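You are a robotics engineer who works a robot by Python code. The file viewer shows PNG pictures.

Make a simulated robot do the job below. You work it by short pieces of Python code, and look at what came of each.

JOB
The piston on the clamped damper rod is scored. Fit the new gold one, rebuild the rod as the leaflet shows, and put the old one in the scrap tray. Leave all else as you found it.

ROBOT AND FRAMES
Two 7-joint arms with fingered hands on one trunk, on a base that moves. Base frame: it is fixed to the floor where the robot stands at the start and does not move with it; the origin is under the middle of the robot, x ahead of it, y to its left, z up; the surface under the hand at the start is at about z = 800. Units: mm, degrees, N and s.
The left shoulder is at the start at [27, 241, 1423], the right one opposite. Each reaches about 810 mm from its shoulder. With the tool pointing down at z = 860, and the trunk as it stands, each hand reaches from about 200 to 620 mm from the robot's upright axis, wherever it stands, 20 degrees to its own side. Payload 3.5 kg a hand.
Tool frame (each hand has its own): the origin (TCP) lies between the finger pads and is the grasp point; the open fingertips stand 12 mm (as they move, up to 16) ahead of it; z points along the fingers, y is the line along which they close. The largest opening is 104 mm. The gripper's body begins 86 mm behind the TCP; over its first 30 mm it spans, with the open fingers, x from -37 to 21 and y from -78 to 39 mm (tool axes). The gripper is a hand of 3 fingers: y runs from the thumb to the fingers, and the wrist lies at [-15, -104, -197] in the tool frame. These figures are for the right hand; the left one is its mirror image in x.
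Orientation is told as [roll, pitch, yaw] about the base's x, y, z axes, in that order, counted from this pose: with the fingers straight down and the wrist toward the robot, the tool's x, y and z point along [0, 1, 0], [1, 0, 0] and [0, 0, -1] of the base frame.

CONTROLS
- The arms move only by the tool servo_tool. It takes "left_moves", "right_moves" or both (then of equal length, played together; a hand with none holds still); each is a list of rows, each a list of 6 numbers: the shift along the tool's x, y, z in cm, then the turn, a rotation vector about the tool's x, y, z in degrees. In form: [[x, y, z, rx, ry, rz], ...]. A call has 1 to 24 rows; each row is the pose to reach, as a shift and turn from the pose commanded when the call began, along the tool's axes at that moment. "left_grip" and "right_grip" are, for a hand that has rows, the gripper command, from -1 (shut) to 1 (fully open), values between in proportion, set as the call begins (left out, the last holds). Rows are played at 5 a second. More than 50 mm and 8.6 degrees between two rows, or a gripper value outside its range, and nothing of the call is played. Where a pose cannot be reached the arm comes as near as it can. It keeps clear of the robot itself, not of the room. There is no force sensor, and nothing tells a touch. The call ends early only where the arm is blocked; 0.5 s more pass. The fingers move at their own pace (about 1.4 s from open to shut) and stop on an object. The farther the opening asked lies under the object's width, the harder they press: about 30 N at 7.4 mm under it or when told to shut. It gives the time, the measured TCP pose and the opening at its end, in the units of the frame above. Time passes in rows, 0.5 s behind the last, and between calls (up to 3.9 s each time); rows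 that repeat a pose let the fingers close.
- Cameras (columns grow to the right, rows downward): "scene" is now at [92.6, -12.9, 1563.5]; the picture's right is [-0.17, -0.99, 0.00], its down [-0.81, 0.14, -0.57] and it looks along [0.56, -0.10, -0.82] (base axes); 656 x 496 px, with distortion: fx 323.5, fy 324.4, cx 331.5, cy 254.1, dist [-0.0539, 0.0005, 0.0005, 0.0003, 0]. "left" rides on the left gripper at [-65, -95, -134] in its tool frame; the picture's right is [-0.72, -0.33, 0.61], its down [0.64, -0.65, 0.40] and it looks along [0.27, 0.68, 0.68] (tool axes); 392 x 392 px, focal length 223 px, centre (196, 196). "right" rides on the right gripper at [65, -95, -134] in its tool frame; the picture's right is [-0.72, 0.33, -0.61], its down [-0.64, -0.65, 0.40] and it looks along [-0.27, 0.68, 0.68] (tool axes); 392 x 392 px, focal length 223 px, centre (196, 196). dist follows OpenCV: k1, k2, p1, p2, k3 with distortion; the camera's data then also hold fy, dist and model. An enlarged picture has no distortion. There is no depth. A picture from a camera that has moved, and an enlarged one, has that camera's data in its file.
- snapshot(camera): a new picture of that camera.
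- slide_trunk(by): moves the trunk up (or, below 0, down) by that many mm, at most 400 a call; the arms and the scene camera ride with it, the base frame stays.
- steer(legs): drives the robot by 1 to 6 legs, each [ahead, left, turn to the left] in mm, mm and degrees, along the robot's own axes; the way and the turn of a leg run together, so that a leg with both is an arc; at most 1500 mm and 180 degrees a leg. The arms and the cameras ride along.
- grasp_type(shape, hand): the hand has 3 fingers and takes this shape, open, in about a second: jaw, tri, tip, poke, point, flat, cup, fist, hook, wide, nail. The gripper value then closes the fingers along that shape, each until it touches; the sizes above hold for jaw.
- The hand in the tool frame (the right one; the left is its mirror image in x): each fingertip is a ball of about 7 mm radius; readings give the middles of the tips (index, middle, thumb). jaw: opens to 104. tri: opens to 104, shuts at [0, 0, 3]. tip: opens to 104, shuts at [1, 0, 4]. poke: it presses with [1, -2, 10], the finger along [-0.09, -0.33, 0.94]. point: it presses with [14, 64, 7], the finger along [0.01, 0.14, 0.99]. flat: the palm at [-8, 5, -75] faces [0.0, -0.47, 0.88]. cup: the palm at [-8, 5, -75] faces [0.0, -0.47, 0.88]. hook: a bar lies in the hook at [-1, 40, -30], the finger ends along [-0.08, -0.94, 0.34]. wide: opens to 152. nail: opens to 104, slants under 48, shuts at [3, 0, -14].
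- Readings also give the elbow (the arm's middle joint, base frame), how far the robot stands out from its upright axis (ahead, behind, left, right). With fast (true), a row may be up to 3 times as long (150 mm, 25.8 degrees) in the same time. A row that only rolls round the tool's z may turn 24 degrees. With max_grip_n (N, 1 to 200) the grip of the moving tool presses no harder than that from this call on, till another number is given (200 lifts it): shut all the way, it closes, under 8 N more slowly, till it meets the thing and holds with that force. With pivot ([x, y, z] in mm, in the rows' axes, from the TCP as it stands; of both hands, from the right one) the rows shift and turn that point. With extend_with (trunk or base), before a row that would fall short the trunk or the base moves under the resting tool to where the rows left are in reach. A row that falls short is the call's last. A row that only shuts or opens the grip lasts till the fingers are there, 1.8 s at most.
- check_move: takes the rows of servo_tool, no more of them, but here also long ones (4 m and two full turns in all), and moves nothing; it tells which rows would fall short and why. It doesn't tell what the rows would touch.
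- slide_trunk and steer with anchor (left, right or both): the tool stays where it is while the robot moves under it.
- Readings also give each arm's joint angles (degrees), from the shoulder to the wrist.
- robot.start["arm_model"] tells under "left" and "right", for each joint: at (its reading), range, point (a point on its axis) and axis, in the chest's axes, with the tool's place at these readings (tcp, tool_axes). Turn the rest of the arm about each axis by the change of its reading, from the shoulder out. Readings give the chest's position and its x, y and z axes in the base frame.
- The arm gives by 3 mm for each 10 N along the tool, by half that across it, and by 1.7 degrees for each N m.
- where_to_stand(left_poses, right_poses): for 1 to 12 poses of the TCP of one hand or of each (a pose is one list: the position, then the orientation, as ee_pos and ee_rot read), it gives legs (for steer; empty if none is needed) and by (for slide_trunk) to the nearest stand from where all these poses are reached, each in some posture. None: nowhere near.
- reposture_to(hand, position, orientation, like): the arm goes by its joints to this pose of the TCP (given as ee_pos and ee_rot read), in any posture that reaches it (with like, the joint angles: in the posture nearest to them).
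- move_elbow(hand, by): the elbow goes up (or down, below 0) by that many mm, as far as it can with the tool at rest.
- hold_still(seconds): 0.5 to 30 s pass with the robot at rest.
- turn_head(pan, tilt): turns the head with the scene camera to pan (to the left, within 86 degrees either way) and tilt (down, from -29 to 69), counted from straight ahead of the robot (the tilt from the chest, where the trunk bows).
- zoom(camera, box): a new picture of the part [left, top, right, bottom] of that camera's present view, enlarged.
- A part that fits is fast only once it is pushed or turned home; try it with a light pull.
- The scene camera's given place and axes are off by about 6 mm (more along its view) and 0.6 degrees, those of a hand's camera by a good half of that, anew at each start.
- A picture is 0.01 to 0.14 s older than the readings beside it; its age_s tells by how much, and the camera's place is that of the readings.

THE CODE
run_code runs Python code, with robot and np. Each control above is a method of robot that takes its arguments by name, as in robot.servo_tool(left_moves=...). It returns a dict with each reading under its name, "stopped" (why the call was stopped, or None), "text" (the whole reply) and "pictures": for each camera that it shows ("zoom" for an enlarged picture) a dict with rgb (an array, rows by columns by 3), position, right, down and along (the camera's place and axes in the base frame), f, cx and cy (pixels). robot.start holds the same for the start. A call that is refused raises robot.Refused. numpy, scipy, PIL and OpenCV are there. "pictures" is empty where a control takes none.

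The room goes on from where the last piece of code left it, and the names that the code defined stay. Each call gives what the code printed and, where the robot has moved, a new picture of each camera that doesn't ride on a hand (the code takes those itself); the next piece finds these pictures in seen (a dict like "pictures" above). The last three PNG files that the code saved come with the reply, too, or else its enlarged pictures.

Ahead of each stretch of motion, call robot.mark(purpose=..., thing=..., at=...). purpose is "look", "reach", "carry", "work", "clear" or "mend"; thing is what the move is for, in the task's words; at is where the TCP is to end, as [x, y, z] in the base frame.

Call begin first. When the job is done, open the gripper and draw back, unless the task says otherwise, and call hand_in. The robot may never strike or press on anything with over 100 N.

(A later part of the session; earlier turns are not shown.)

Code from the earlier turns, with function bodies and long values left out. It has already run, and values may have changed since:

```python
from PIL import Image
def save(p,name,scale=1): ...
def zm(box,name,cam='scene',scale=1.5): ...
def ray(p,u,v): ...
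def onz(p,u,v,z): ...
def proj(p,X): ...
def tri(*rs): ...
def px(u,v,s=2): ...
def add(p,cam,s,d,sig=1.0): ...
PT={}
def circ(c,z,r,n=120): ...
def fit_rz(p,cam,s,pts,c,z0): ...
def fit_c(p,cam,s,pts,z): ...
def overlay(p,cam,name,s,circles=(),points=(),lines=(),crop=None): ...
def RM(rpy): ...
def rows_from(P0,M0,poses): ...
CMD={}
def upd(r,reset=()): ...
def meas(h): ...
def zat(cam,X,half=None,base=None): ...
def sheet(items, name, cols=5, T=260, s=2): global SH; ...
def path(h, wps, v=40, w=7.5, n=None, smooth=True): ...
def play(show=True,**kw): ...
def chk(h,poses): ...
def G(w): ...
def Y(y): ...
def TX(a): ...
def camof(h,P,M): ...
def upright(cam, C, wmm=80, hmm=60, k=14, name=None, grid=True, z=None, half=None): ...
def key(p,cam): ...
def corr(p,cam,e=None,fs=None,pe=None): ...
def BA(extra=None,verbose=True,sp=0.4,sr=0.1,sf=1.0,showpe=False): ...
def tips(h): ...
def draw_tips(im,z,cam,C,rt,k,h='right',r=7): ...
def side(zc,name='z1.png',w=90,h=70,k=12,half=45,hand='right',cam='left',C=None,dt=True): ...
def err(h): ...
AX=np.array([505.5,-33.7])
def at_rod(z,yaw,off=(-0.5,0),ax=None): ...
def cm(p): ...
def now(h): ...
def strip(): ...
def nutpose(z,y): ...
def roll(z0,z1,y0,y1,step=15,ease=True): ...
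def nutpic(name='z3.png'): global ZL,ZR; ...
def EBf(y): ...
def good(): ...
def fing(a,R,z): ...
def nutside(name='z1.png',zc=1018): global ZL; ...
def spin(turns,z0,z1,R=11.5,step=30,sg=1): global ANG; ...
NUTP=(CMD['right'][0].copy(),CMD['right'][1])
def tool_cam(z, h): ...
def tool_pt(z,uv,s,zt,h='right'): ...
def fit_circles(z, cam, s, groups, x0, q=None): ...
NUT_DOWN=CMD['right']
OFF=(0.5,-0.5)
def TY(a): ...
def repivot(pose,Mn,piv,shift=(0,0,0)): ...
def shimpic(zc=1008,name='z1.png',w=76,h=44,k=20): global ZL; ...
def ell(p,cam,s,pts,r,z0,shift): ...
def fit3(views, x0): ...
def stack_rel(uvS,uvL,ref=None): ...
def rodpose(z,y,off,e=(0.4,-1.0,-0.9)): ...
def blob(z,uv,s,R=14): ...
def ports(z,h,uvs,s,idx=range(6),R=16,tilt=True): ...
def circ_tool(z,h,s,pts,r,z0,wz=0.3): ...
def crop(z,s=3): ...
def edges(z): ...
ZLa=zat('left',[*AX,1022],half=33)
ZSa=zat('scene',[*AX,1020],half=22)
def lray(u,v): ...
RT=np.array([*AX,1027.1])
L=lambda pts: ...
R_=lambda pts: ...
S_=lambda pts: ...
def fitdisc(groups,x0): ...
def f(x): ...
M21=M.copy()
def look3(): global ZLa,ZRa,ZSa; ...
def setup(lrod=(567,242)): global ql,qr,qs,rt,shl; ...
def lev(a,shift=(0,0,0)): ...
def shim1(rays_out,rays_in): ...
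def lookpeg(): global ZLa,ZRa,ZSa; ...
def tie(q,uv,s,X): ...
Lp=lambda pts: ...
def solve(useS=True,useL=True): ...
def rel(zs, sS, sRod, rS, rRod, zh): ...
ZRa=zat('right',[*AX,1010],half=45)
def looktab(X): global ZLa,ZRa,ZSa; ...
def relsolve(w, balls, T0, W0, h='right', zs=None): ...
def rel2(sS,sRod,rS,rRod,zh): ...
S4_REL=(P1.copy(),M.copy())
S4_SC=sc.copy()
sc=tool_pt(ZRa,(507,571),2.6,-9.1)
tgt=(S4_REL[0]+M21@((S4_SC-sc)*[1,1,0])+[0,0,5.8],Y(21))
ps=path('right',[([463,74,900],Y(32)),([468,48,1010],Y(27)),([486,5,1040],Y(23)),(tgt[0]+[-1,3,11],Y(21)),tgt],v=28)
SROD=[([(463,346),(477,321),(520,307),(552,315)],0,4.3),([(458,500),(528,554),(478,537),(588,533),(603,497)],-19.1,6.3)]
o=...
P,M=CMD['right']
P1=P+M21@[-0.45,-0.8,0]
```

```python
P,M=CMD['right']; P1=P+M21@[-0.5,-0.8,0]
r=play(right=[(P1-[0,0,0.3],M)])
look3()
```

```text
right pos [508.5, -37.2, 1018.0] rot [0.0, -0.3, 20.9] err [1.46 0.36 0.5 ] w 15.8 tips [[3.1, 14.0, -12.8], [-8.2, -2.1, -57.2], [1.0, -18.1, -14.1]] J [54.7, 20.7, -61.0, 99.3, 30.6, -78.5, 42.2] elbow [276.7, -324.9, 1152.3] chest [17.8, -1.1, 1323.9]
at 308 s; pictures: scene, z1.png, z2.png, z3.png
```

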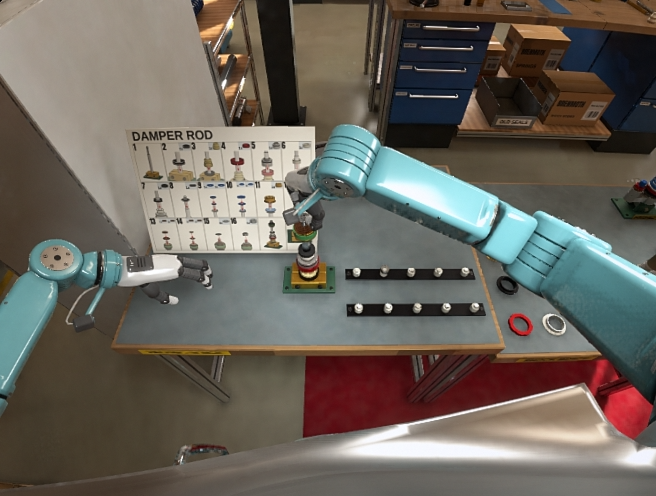

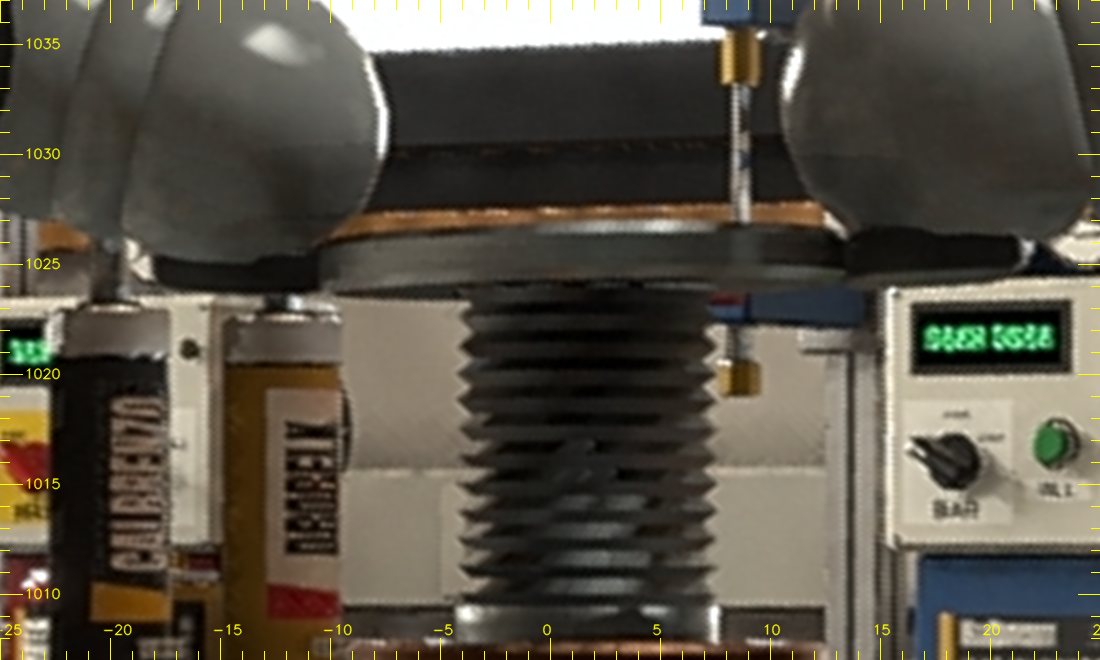

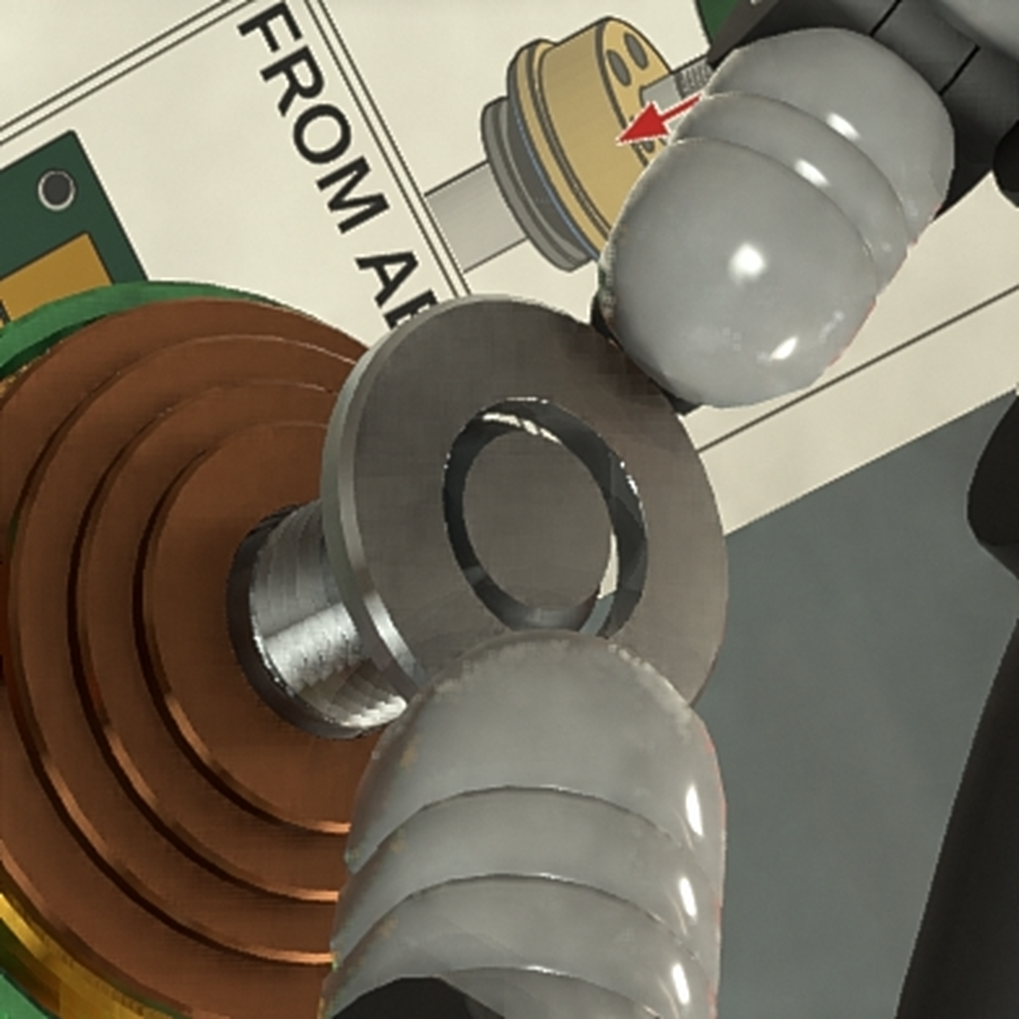

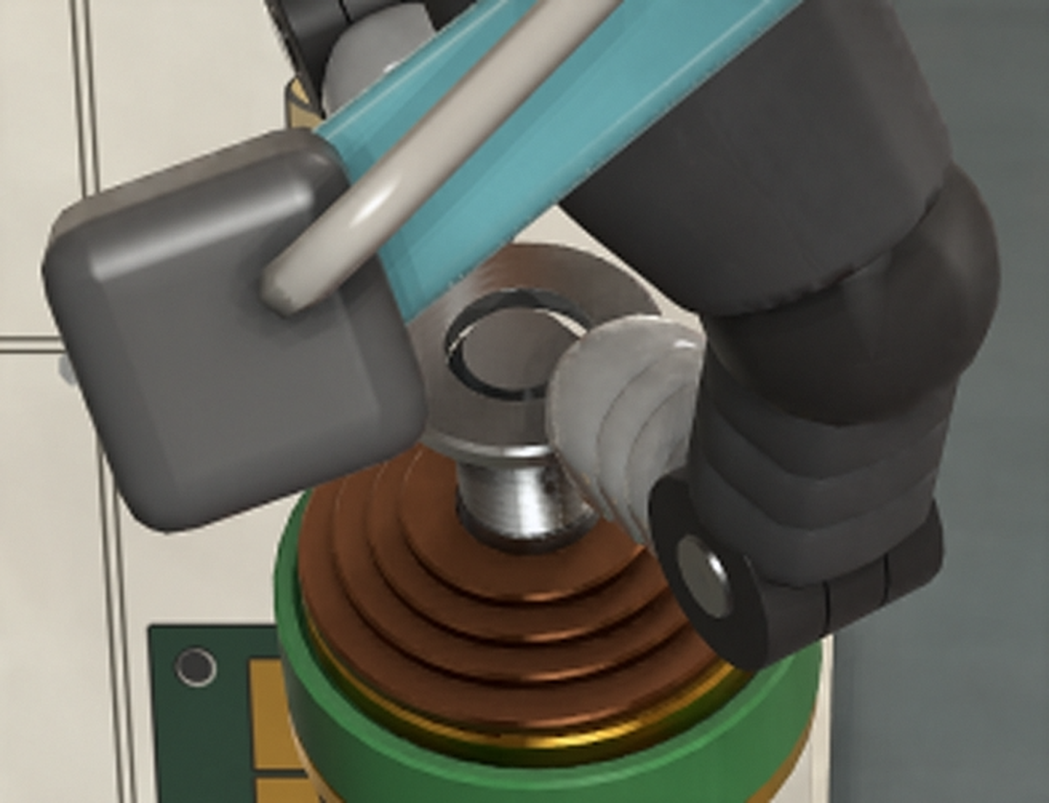

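```python
P,M=CMD['right']; P1=P+M21@[0.25,0,0]
r=play(right=[(P1-[0,0,d_],M) for d_ in(0.8,2,3.2)],show=False)
a=upright('left',[*PT['rod'][:2],1022],50,30,22,half=33)[0]; Image.fromarray(a).save('z2.png')
P1=CMD['right'][0]
robot.mark(purpose='clear',thing='washer',at=P1.round(0).tolist())
r=play(right=[(P1,M)]*2,right_grip=G(36))
side(1012,'z1.png',w=76,h=44,k=14,dt=False,half=33)
print(NUT_DOWN,NUTP,OFF)
F2=PT['F2']; ZN=zat('scene',F2+[0,0,2],half=20); save(ZN,'z3.png',1.5)
```

```text
right pos [507.5, -37.6, 1016.0] rot [0.0, -0.3, 20.9] err [ 0.55 -0.27  1.7 ] w 35.6 tips [[1.9, 24.8, -14.1], [-8.5, -4.3, -48.4], [2.1, -25.7, -15.2]] J [54.4, 20.8, -61.1, 99.4, 30.3, -78.3, 42.3] elbow [275.3, -323.6, 1150.1] chest [17.8, -1.1, 1323.9]
(array([ 489.49, -211.58,  830.2 ]), array([[-0.8,  0.6,  0. ],
       [ 0.6,  0.8,  0. ],
       [ 0. ,  0. , -1. ]])) (array([ 505.18,  -33.01, 1049.09]), array([[-0.8,  0.6,  0. ],
       [ 0.6,  0.8,  0. ],
       [ 0. ,  0. , -1. ]])) (0.5, -0.5)
at 310 s; pictures: scene, z2.png, z1.png, z3.png
```

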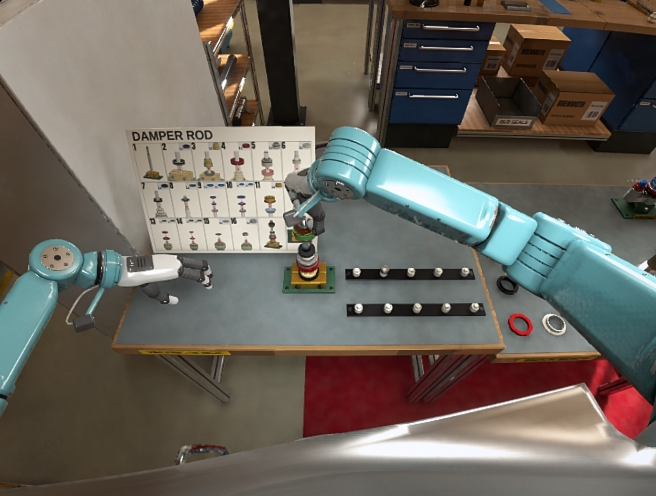

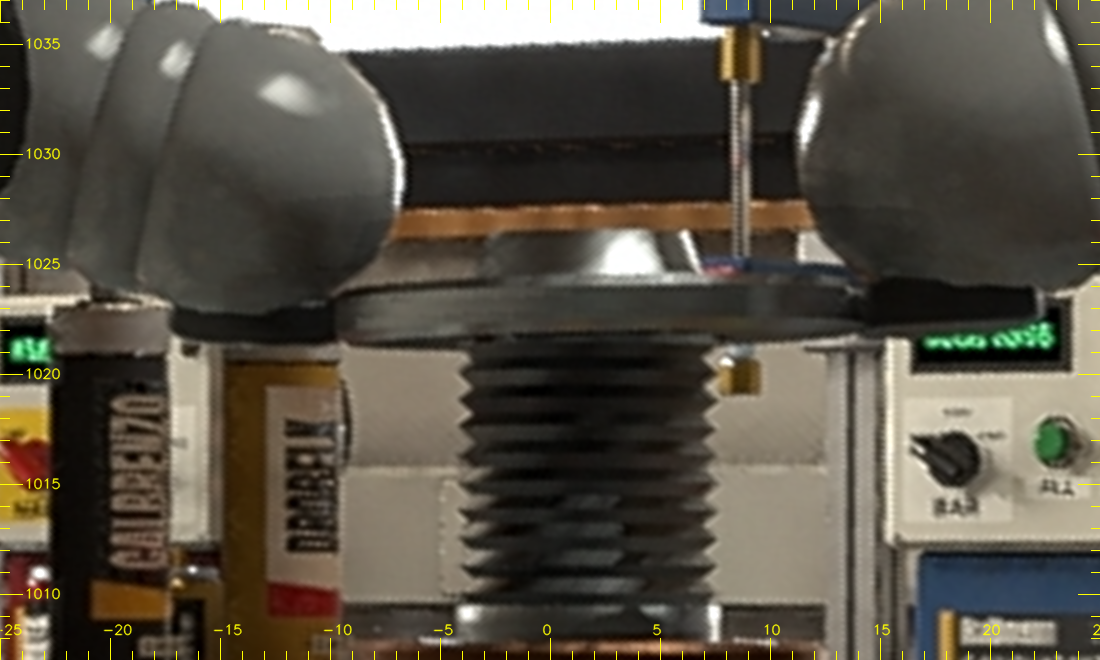

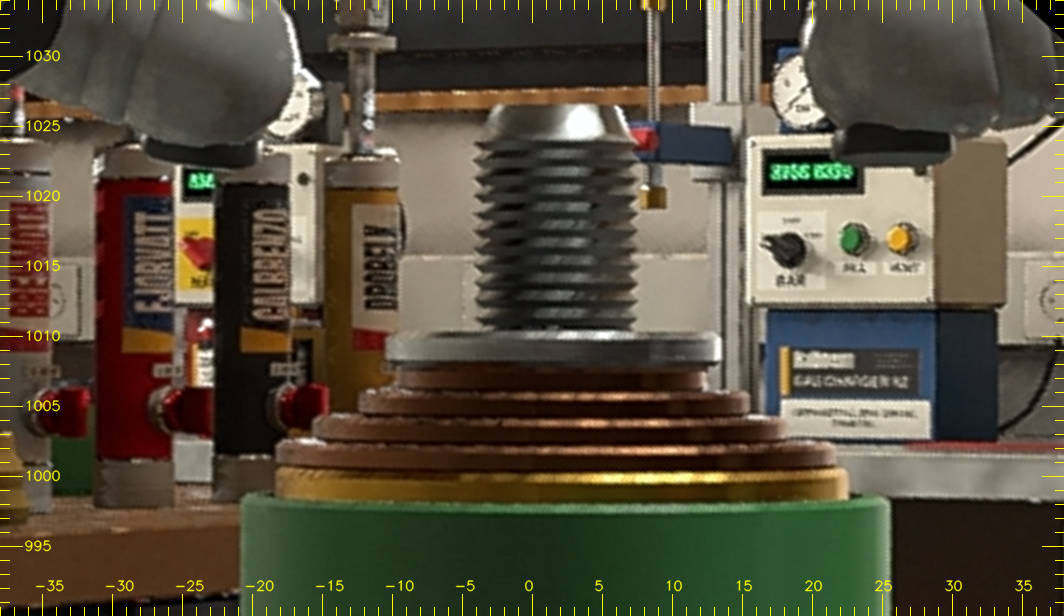

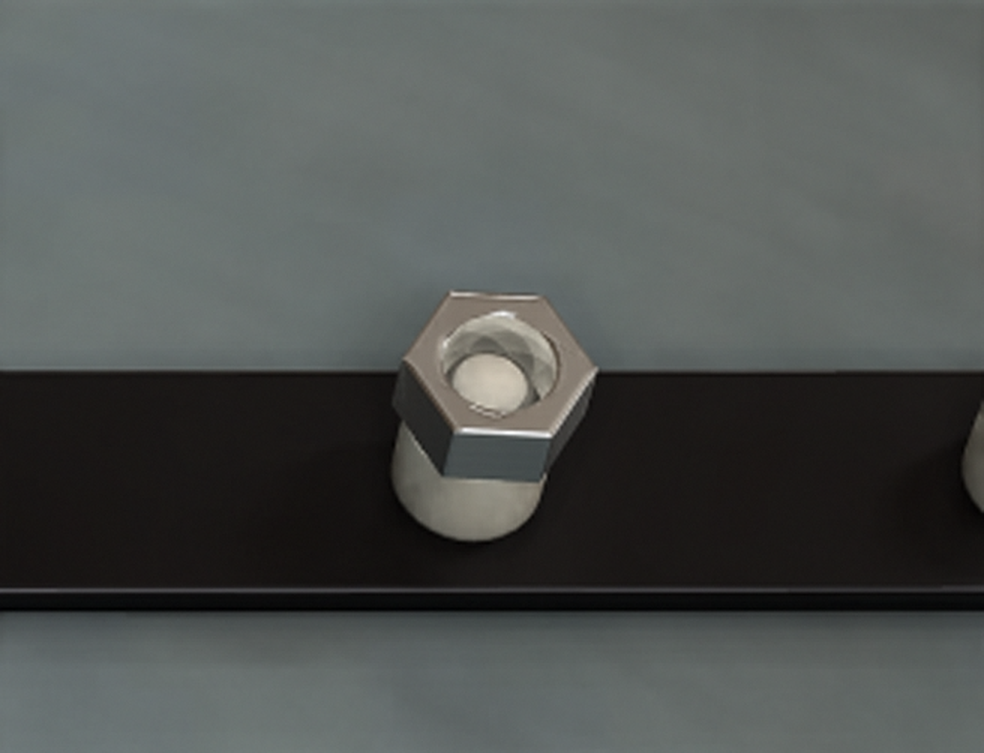

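```python
q=corr(ZN,'scene'); V=np.array([onz(q,*px(u,v,1.5),829.3) for u,v in[(452,293),(540,295),(598,369),(553,433),(457,431),(404,362)]]); NC=V.mean(0)
def hexang(V):
    c=V.mean(0); a=np.arctan2(V[:,1]-c[1],V[:,0]-c[0]); return (np.degrees(np.angle(np.exp(6j*a).sum()))/6+30)%60
print(NC,np.linalg.norm(V-NC,axis=1),hexang(V))
yn=hexang(V); MN=Y(yn); P,M=CMD['right']
pick=NC*[1,1,0]+[0,0,828.3]-MN@[0.8,-0.5,0]-[0.6,0,0]
robot.mark(purpose='reach',thing='nut',at=pick.round(0).tolist())
ps=path('right',[(P+[0,-4,18],M),([502,-100,1030],Y(29)),([493,-195,950],Y(42)),(pick+[0,0,62],MN)],v=42); print(np.array([p for p,_ in ps]).round(0))
r=play(right=ps,show=False)
r=robot.grasp_type(shape='tip',hand='right'); upd(r)
r=play(right=path('right',[(pick,MN)],n=7),right_grip=G(32))
looktab(NC-[0,0,2])
```

```text
[ 490.19 -212.8   829.3 ] [10.53 10.66 10.91 10.45 10.64 10.86] 47.827011814938096
[[ 507.  -39. 1026.]
 [ 506.  -55. 1032.]
 [ 502.  -98. 1030.]
 [ 499. -132. 1018.]
 [ 496. -164.  992.]
 [ 494. -189.  961.]
 [ 492. -204.  929.]
 [ 491. -211.  900.]
 [ 491. -213.  890.]]
right pos [490.0, -210.9, 828.1] rot [0.1, -0.2, 47.5] err [-0.51  2.06 -0.2 ] w 33.8 tips [[-0.8, 20.8, 4.3], [-9.5, -3.9, -47.5], [-0.2, -24.6, 3.6]] J [39.2, 39.2, -60.7, 74.5, 70.9, -36.7, -27.5] elbow [198.0, -412.8, 1127.8] chest [18.2, 0.1, 1324.1]
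at 315 s; pictures: scene, z1.png, z2.png, z3.png
```

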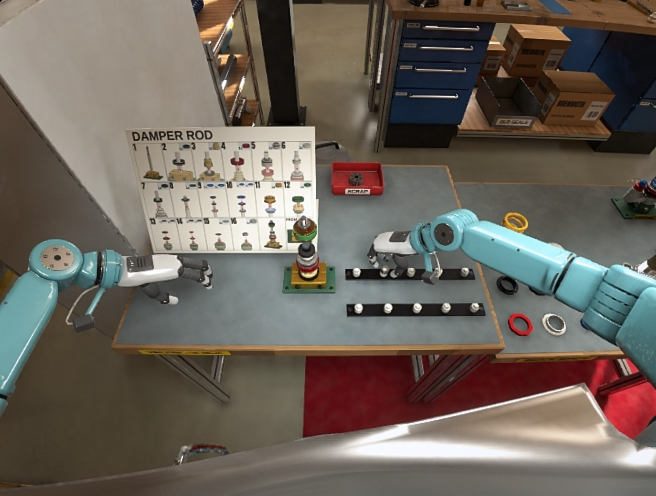

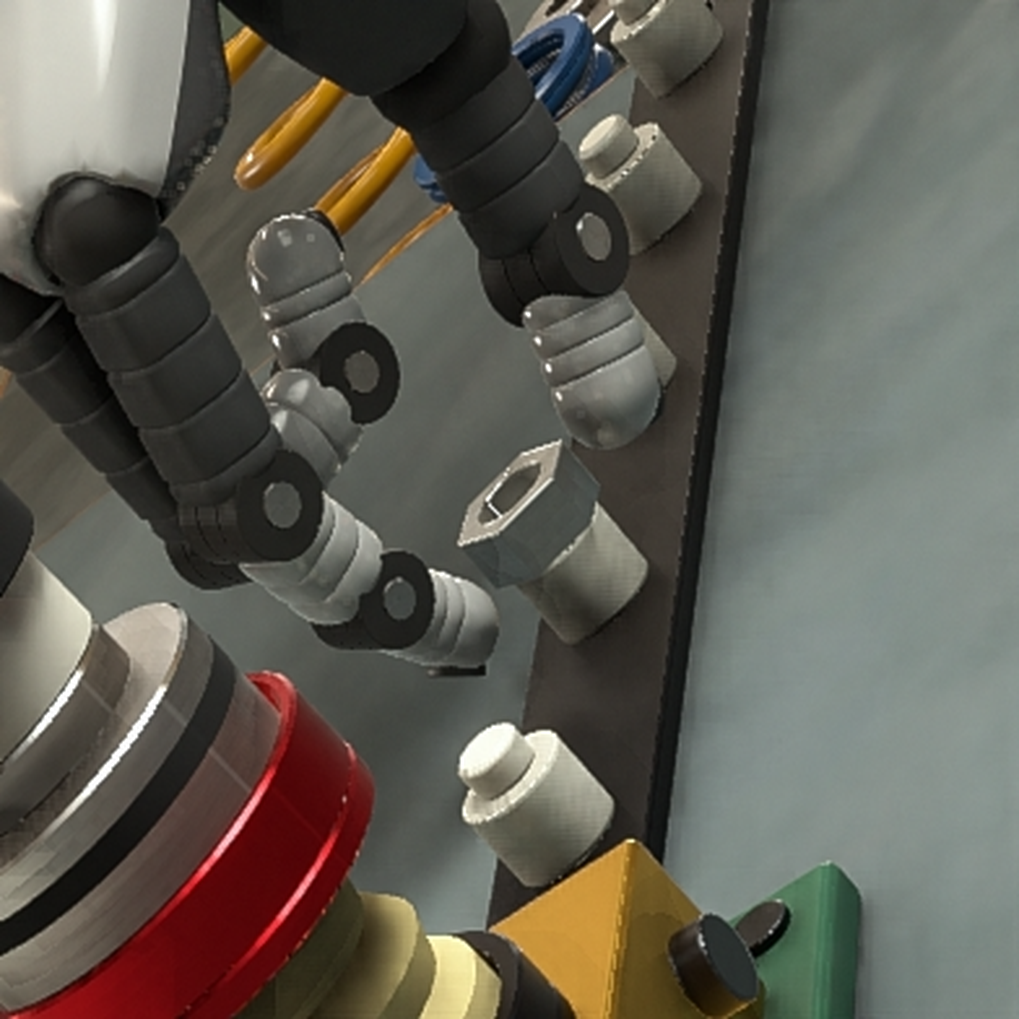

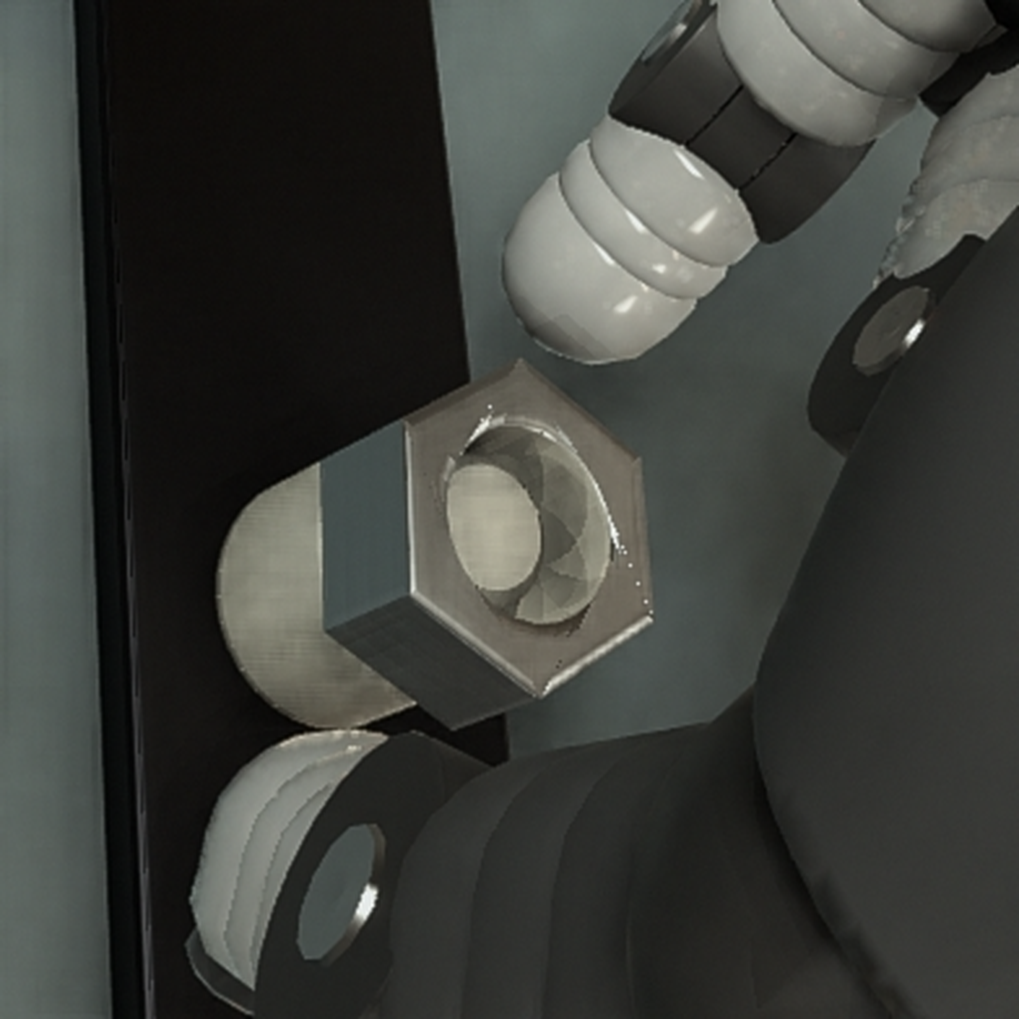

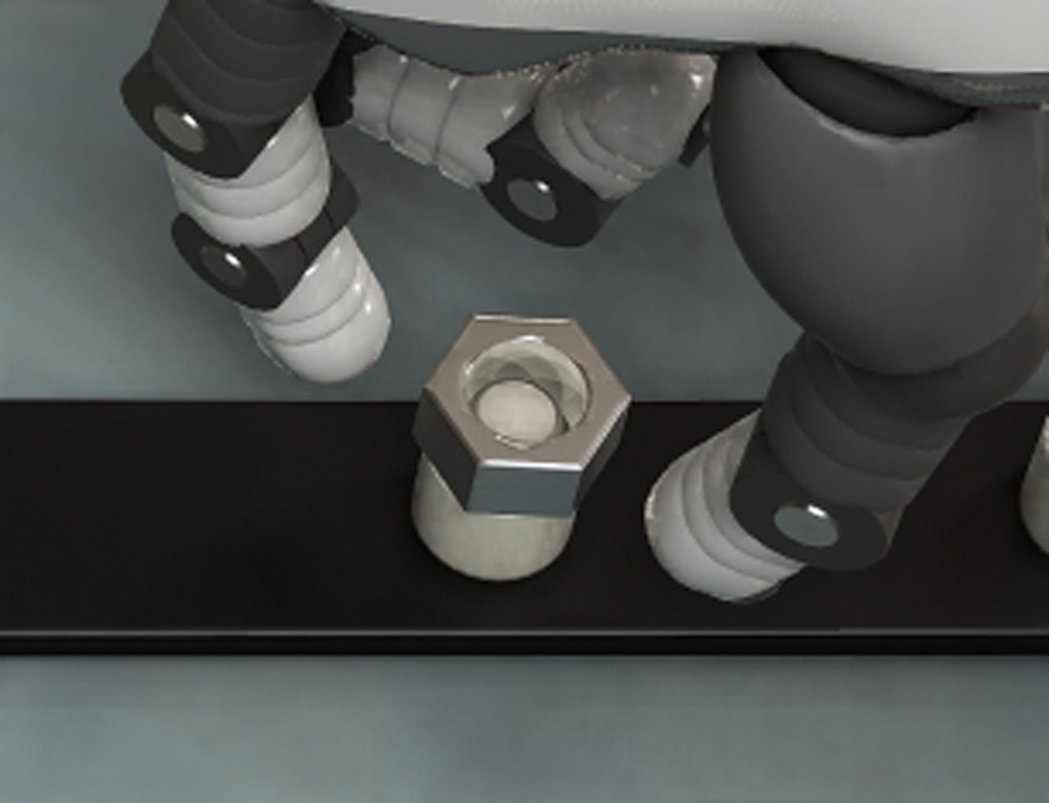

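```python
T0=[[0,22,4.2],[0,-24.2,3.3]]
W,B,e=relsolve({'right':(529,523),'left':(511,493),'scene':(527,391)},{'right':{0:(597,270)},'left':{0:(450,620),1:(607,396)},'scene':{0:(328,320),1:(712,520)}},T0,[0,0,0]); print(W,B,e)
P,M=CMD['right']; P1=P+M@[W[0]-0.5,W[1]+0.7,np.clip(W[2]+0.7,-1.5,1.5)]; print(P1-P)
assert np.linalg.norm(P1-P)<4
r=play(right=[(P1,M)]*5,right_grip=-1,max_grip_n=5)
robot.mark(purpose='carry',thing='nut',at=[505,-33,1025])
r=play(right=[(P1+[0,0,d_],M) for d_ in(3,9,15,18)])
looktab(NC+[0,0,16])
```

```text
[-1.09 -0.64  0.13] [[ -0.08  22.16   3.92]
 [  0.55 -23.86   3.46]] 0.81
[ 1.22 -1.02 -0.83]
right pos [491.7, -213.6, 827.0] rot [0.0, -0.2, 47.5] err [-0.03  0.39 -0.47] w 14.3 tips [[1.1, 13.1, 3.5], [-9.5, -3.8, -51.5], [0.1, -16.5, 3.8]] J [39.2, 39.1, -60.7, 74.2, 71.2, -36.7, -27.9] elbow [196.4, -412.4, 1125.7] chest [18.2, 0.1, 1324.1]
right pos [493.5, -212.9, 846.0] rot [0.1, -0.3, 47.3] err [1.77 1.09 0.53] w 14.3 tips [[1.1, 13.1, 3.5], [-8.9, -1.4, -56.6], [0.1, -16.5, 3.8]] J [40.0, 40.9, -60.2, 77.7, 70.1, -38.6, -25.0] elbow [198.2, -418.8, 1135.2] chest [18.2, 0.0, 1324.1]
at 318 s; pictures: scene, z1.png, z2.png, z3.png
```

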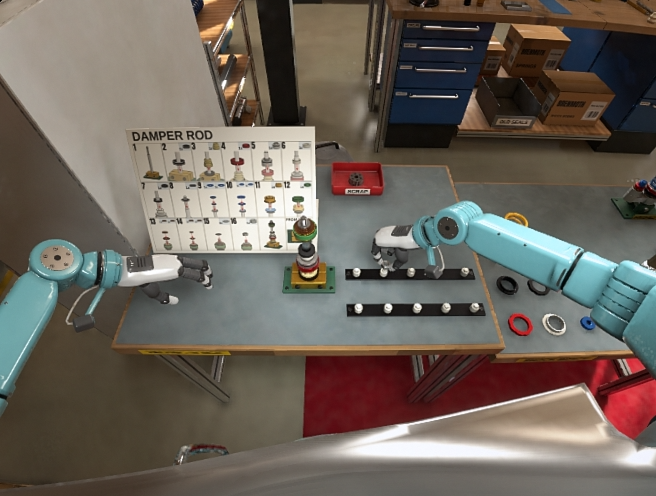

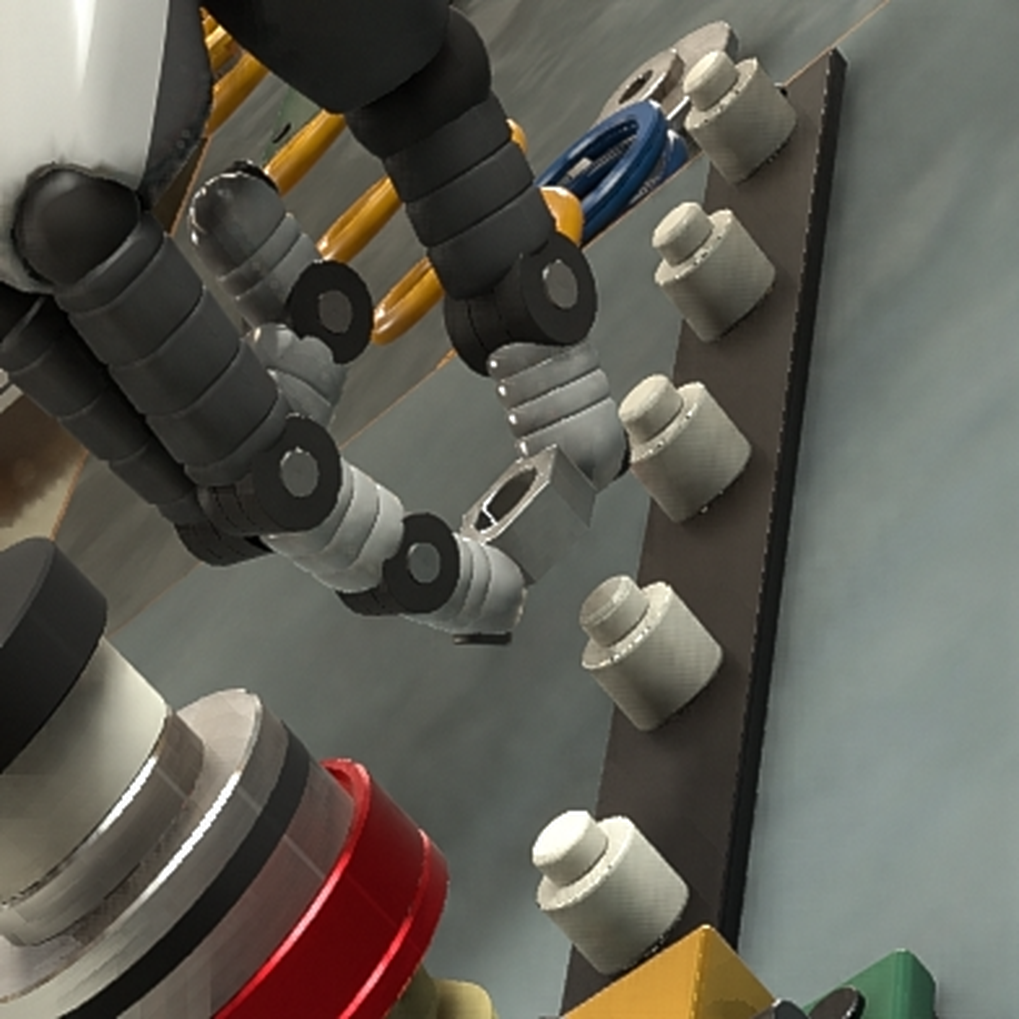

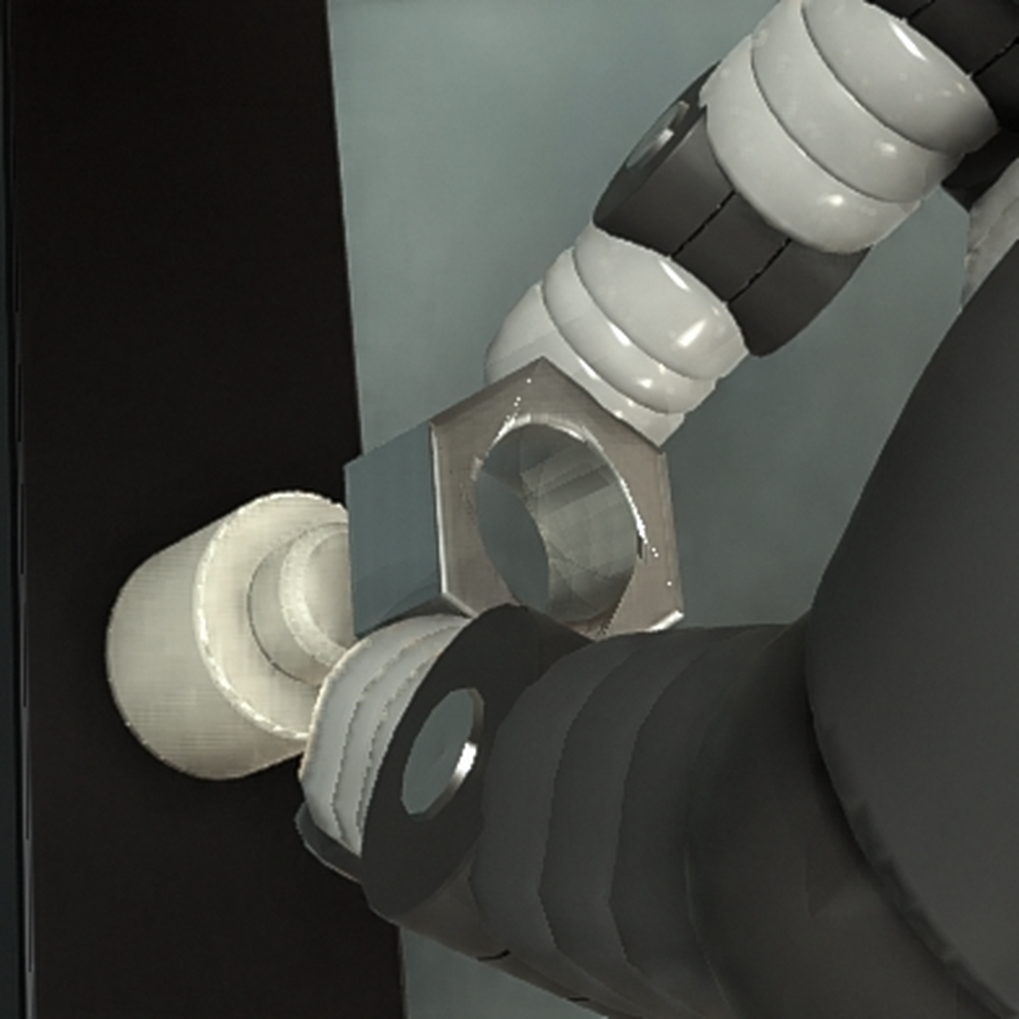

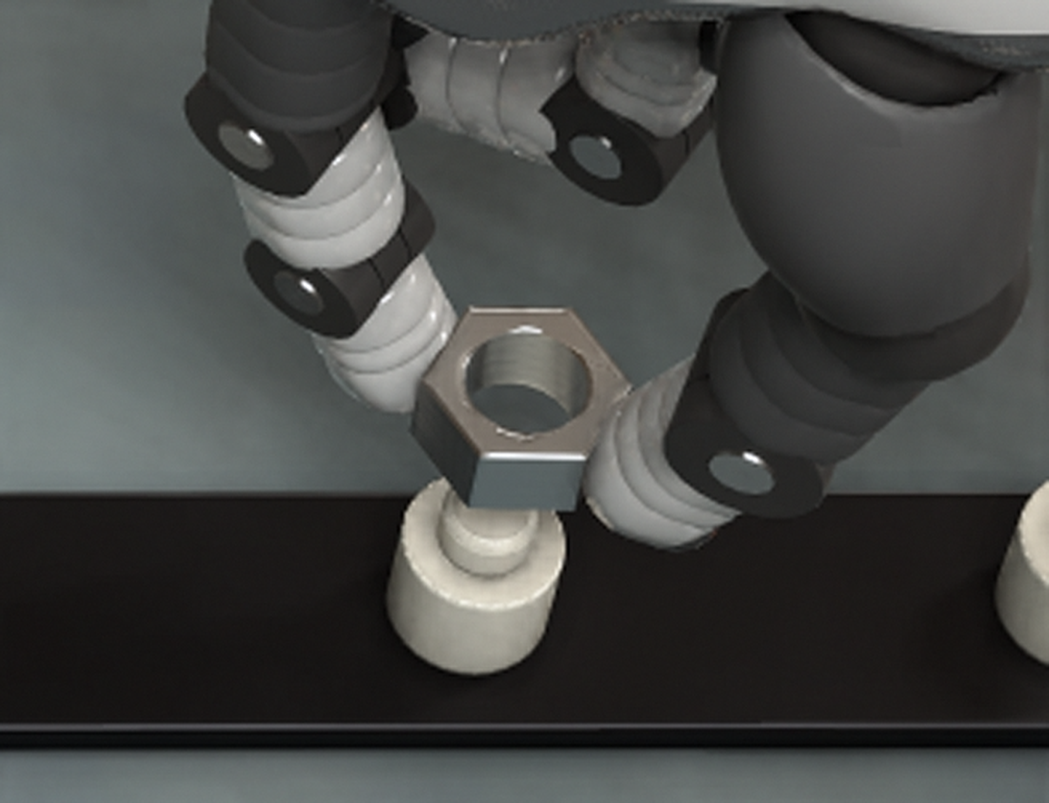

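```python
nc=tool_pt(ZRa,(558,523),2.6,-0.7); print(nc)
tgt=rodpose(1040.3,yn,(nc[0],nc[1]),e=(0.6,-0.3,0.3))
ps=path('right',[([495,-195,940],MN),([499,-135,1030],MN),([503,-75,1054],MN),(tgt[0]+[0,-3,10],MN),tgt],v=34); chk('right',ps)
r=play(right=ps)
def look4(zc=1028,h=34):
    global ZLa,ZRa,ZSa
    ZLa=zat('left',[*AX,zc],half=33); im=upright('left',[*PT['rod'][:2],zc],50,h,22,z=ZLa)[0]; Image.fromarray(im).save('z1.png')
    ZRa=zat('right',[*AX,zc],half=36); save(ZRa,'z2.png',2.6)
    ZSa=zat('scene',[*AX,zc-4],half=22); save(ZSa,'z3.png',1.6)
look4()
```

```text
[ 0.73 -0.21 -0.7 ]
every row is in reach
right fingertips at the last pose, as now bent (base frame): [[514.0, -24.0, 1037.0], [511.0, -42.0, 1098.0], [496.0, -46.0, 1038.0]]
right pos [505.9, -35.0, 1041.9] rot [0.1, -0.2, 47.3] err [ 0.32 -1.26  1.9 ] w 14.4 tips [[1.1, 13.1, 3.5], [-8.9, -1.4, -56.6], [1.3, -16.2, 2.3]] J [60.8, 25.1, -61.5, 95.7, 53.9, -68.3, 12.7] elbow [286.1, -347.1, 1181.3] chest [19.1, -0.4, 1323.0]
at 321 s; pictures: scene, z1.png, z2.png, z3.png
```

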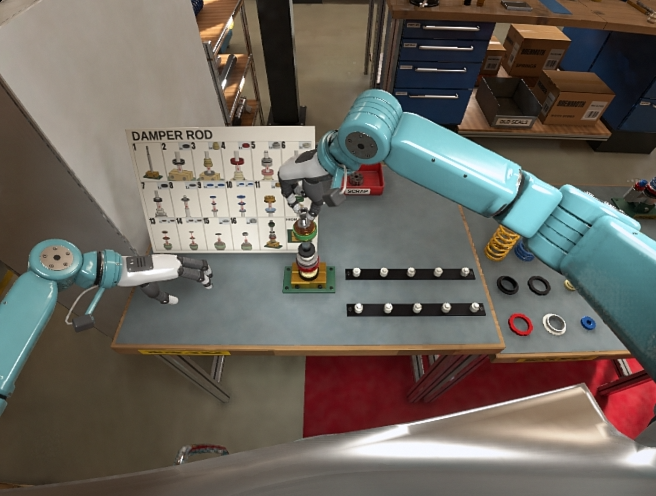

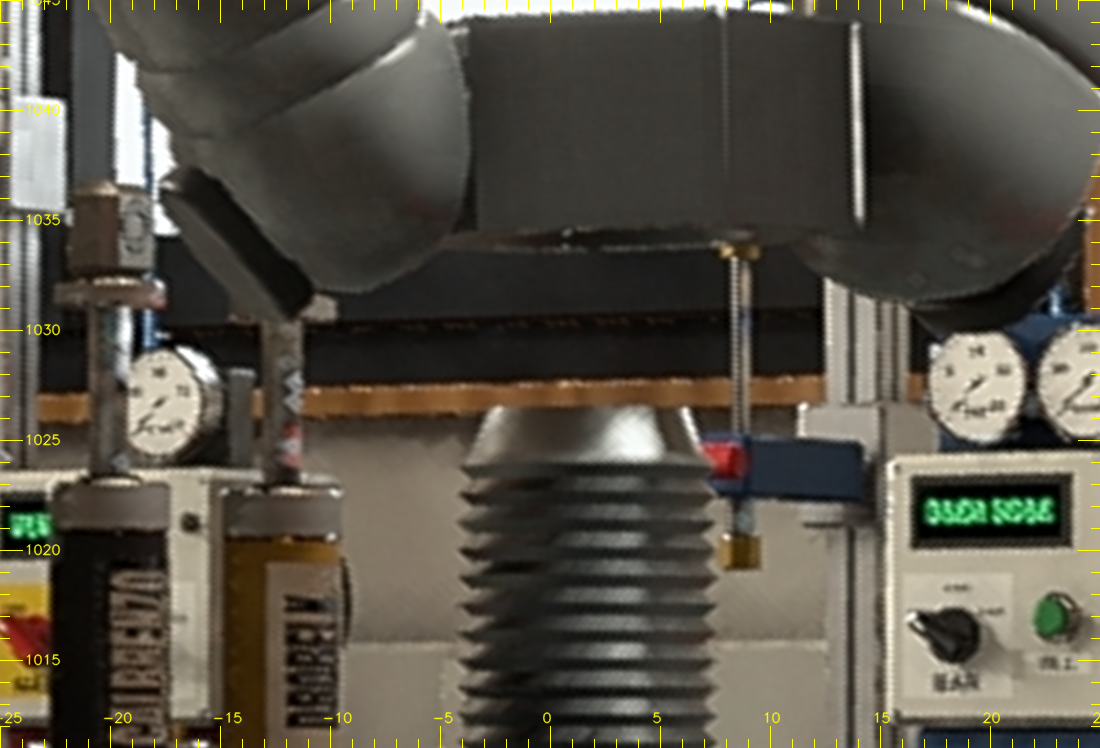

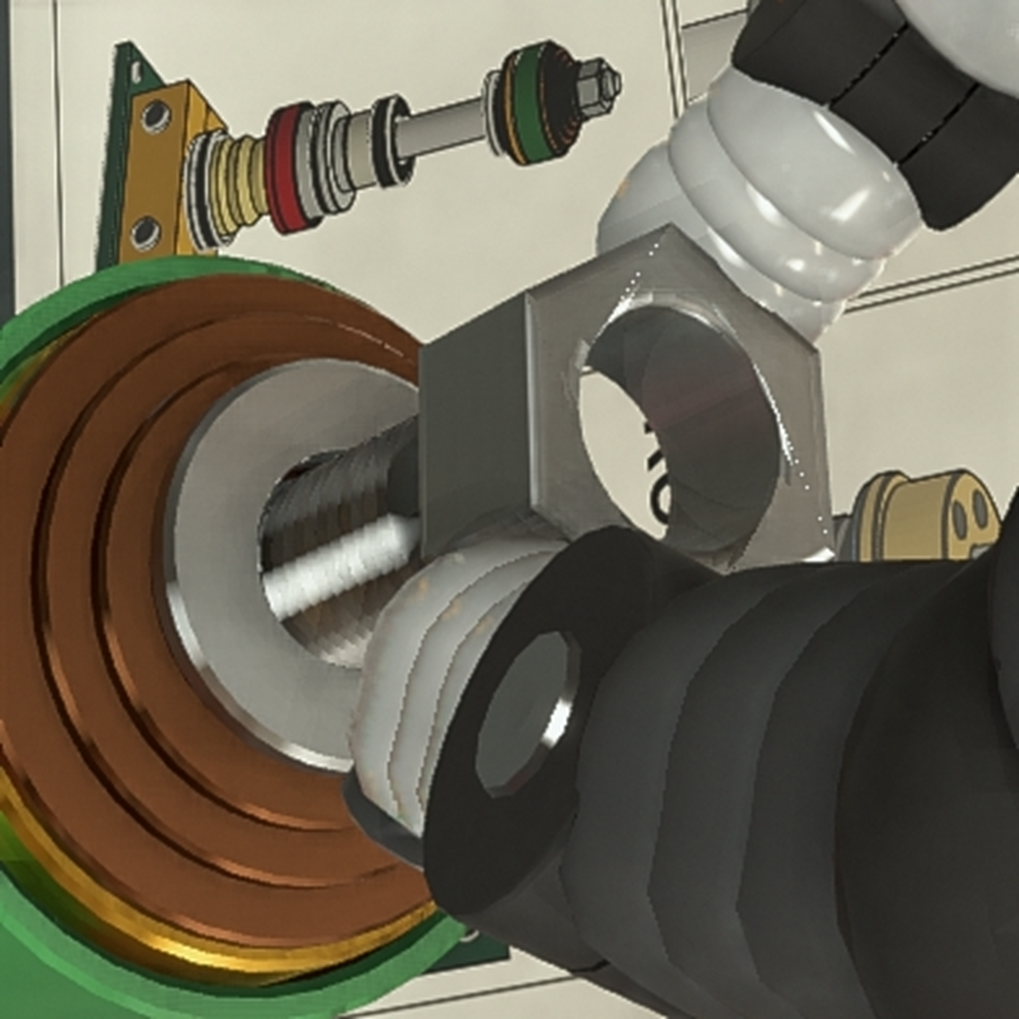

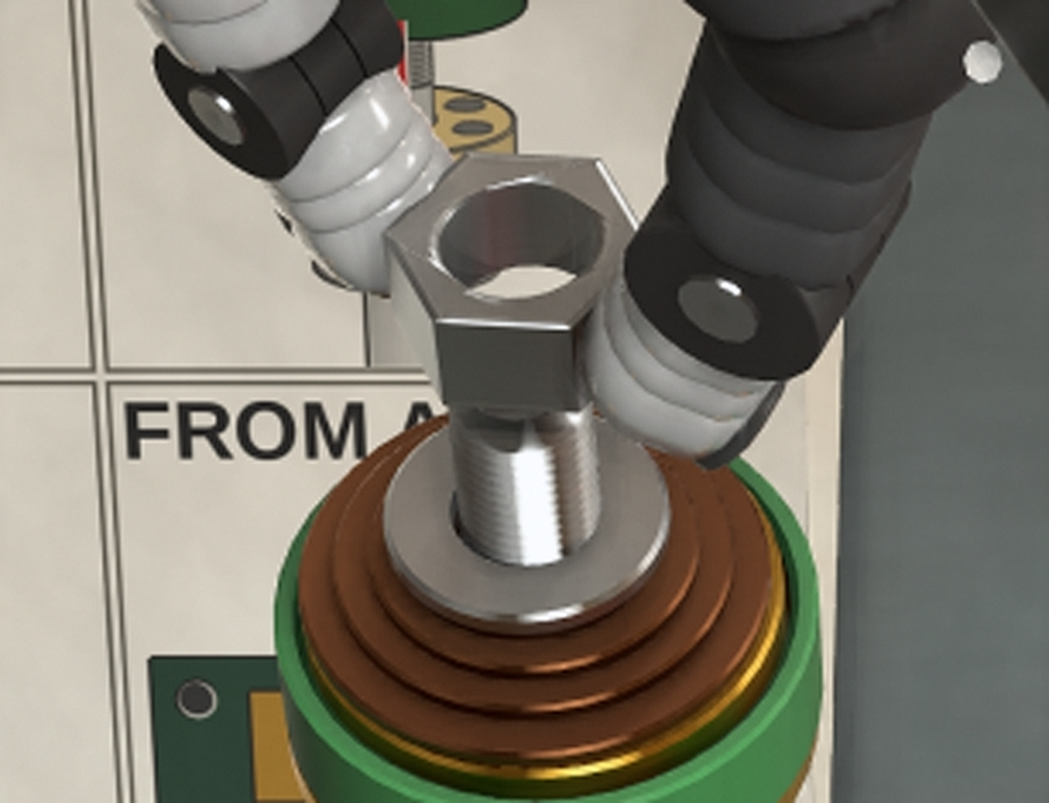

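```python
zt=RT[2]+7.6+9.8
qs=corr(ZSa,'scene'); qr=corr(ZRa,'right')
a,ra=fit_circles(ZSa,'scene',1.6,[([(438,238),(604,238),(522,181),(520,298),(462,197),(462,280),(580,280)],0,6.3)],[*AX,zt])
b,rb=fit_circles(ZSa,'scene',1.6,[([(385,515),(668,505),(527,618),(420,580),(635,578)],0,11.4)],[*AX,1010.8]); print('scene',M21.T@(a-b),ra.round(2),rb.round(2), 'washer',b,'rod edges',onz(qs,*px(526,480,1.6),1020))
V=np.array([onz(qr,*px(u,v,2.6),zt) for u,v in[(527,294),(670,225),(818,350),(833,555),(533,508)]]); a2=(V[0]+V[3])/2; a3=(V[2]+V[4])/2
b2,rb=fit_circles(ZRa,'right',2.6,[([(177,560),(200,440),(260,378),(330,362),(215,680),(300,748)],0,11.4)],[*AX,1010.8]); print('right',M21.T@((a2+a3)/2-b2),rb.round(2))
```

```text
scene [ -1.25  -1.1  -33.7 ] [ 0.29  0.32 -0.04  0.04  0.37 -0.03  0.29] [ 0.52  0.28 -0.02 -0.12  0.19] washer [ 504.96  -33.01 1010.8 ] rod edges [ 500.57  -32.89 1020.  ]
right [ -1.12  -1.49 -33.7 ] [-0.22 -0.06  0.14  0.15  0.18  0.15]
at 321 s; pictures: none, as the robot has not moved
```

```python
P,M=CMD['right']; P1=P+M21@[0.8,1.15,0]
r=play(right=[(P1-[0,0,d_],M) for d_ in(2,5,7.3,8.4)])
look4(1026)
```

```text
right pos [506.4, -32.9, 1032.5] rot [0.2, -0.2, 47.5] err [ 0.03 -0.32  0.9 ] w 14.4 tips [[1.1, 13.1, 3.5], [-8.9, -1.4, -56.6], [1.3, -16.2, 2.3]] J [60.0, 24.6, -61.9, 94.9, 53.0, -67.2, 12.4] elbow [285.0, -343.5, 1176.4] chest [19.0, -0.4, 1323.0]
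at 322 s; pictures: scene, z1.png, z2.png, z3.png
```

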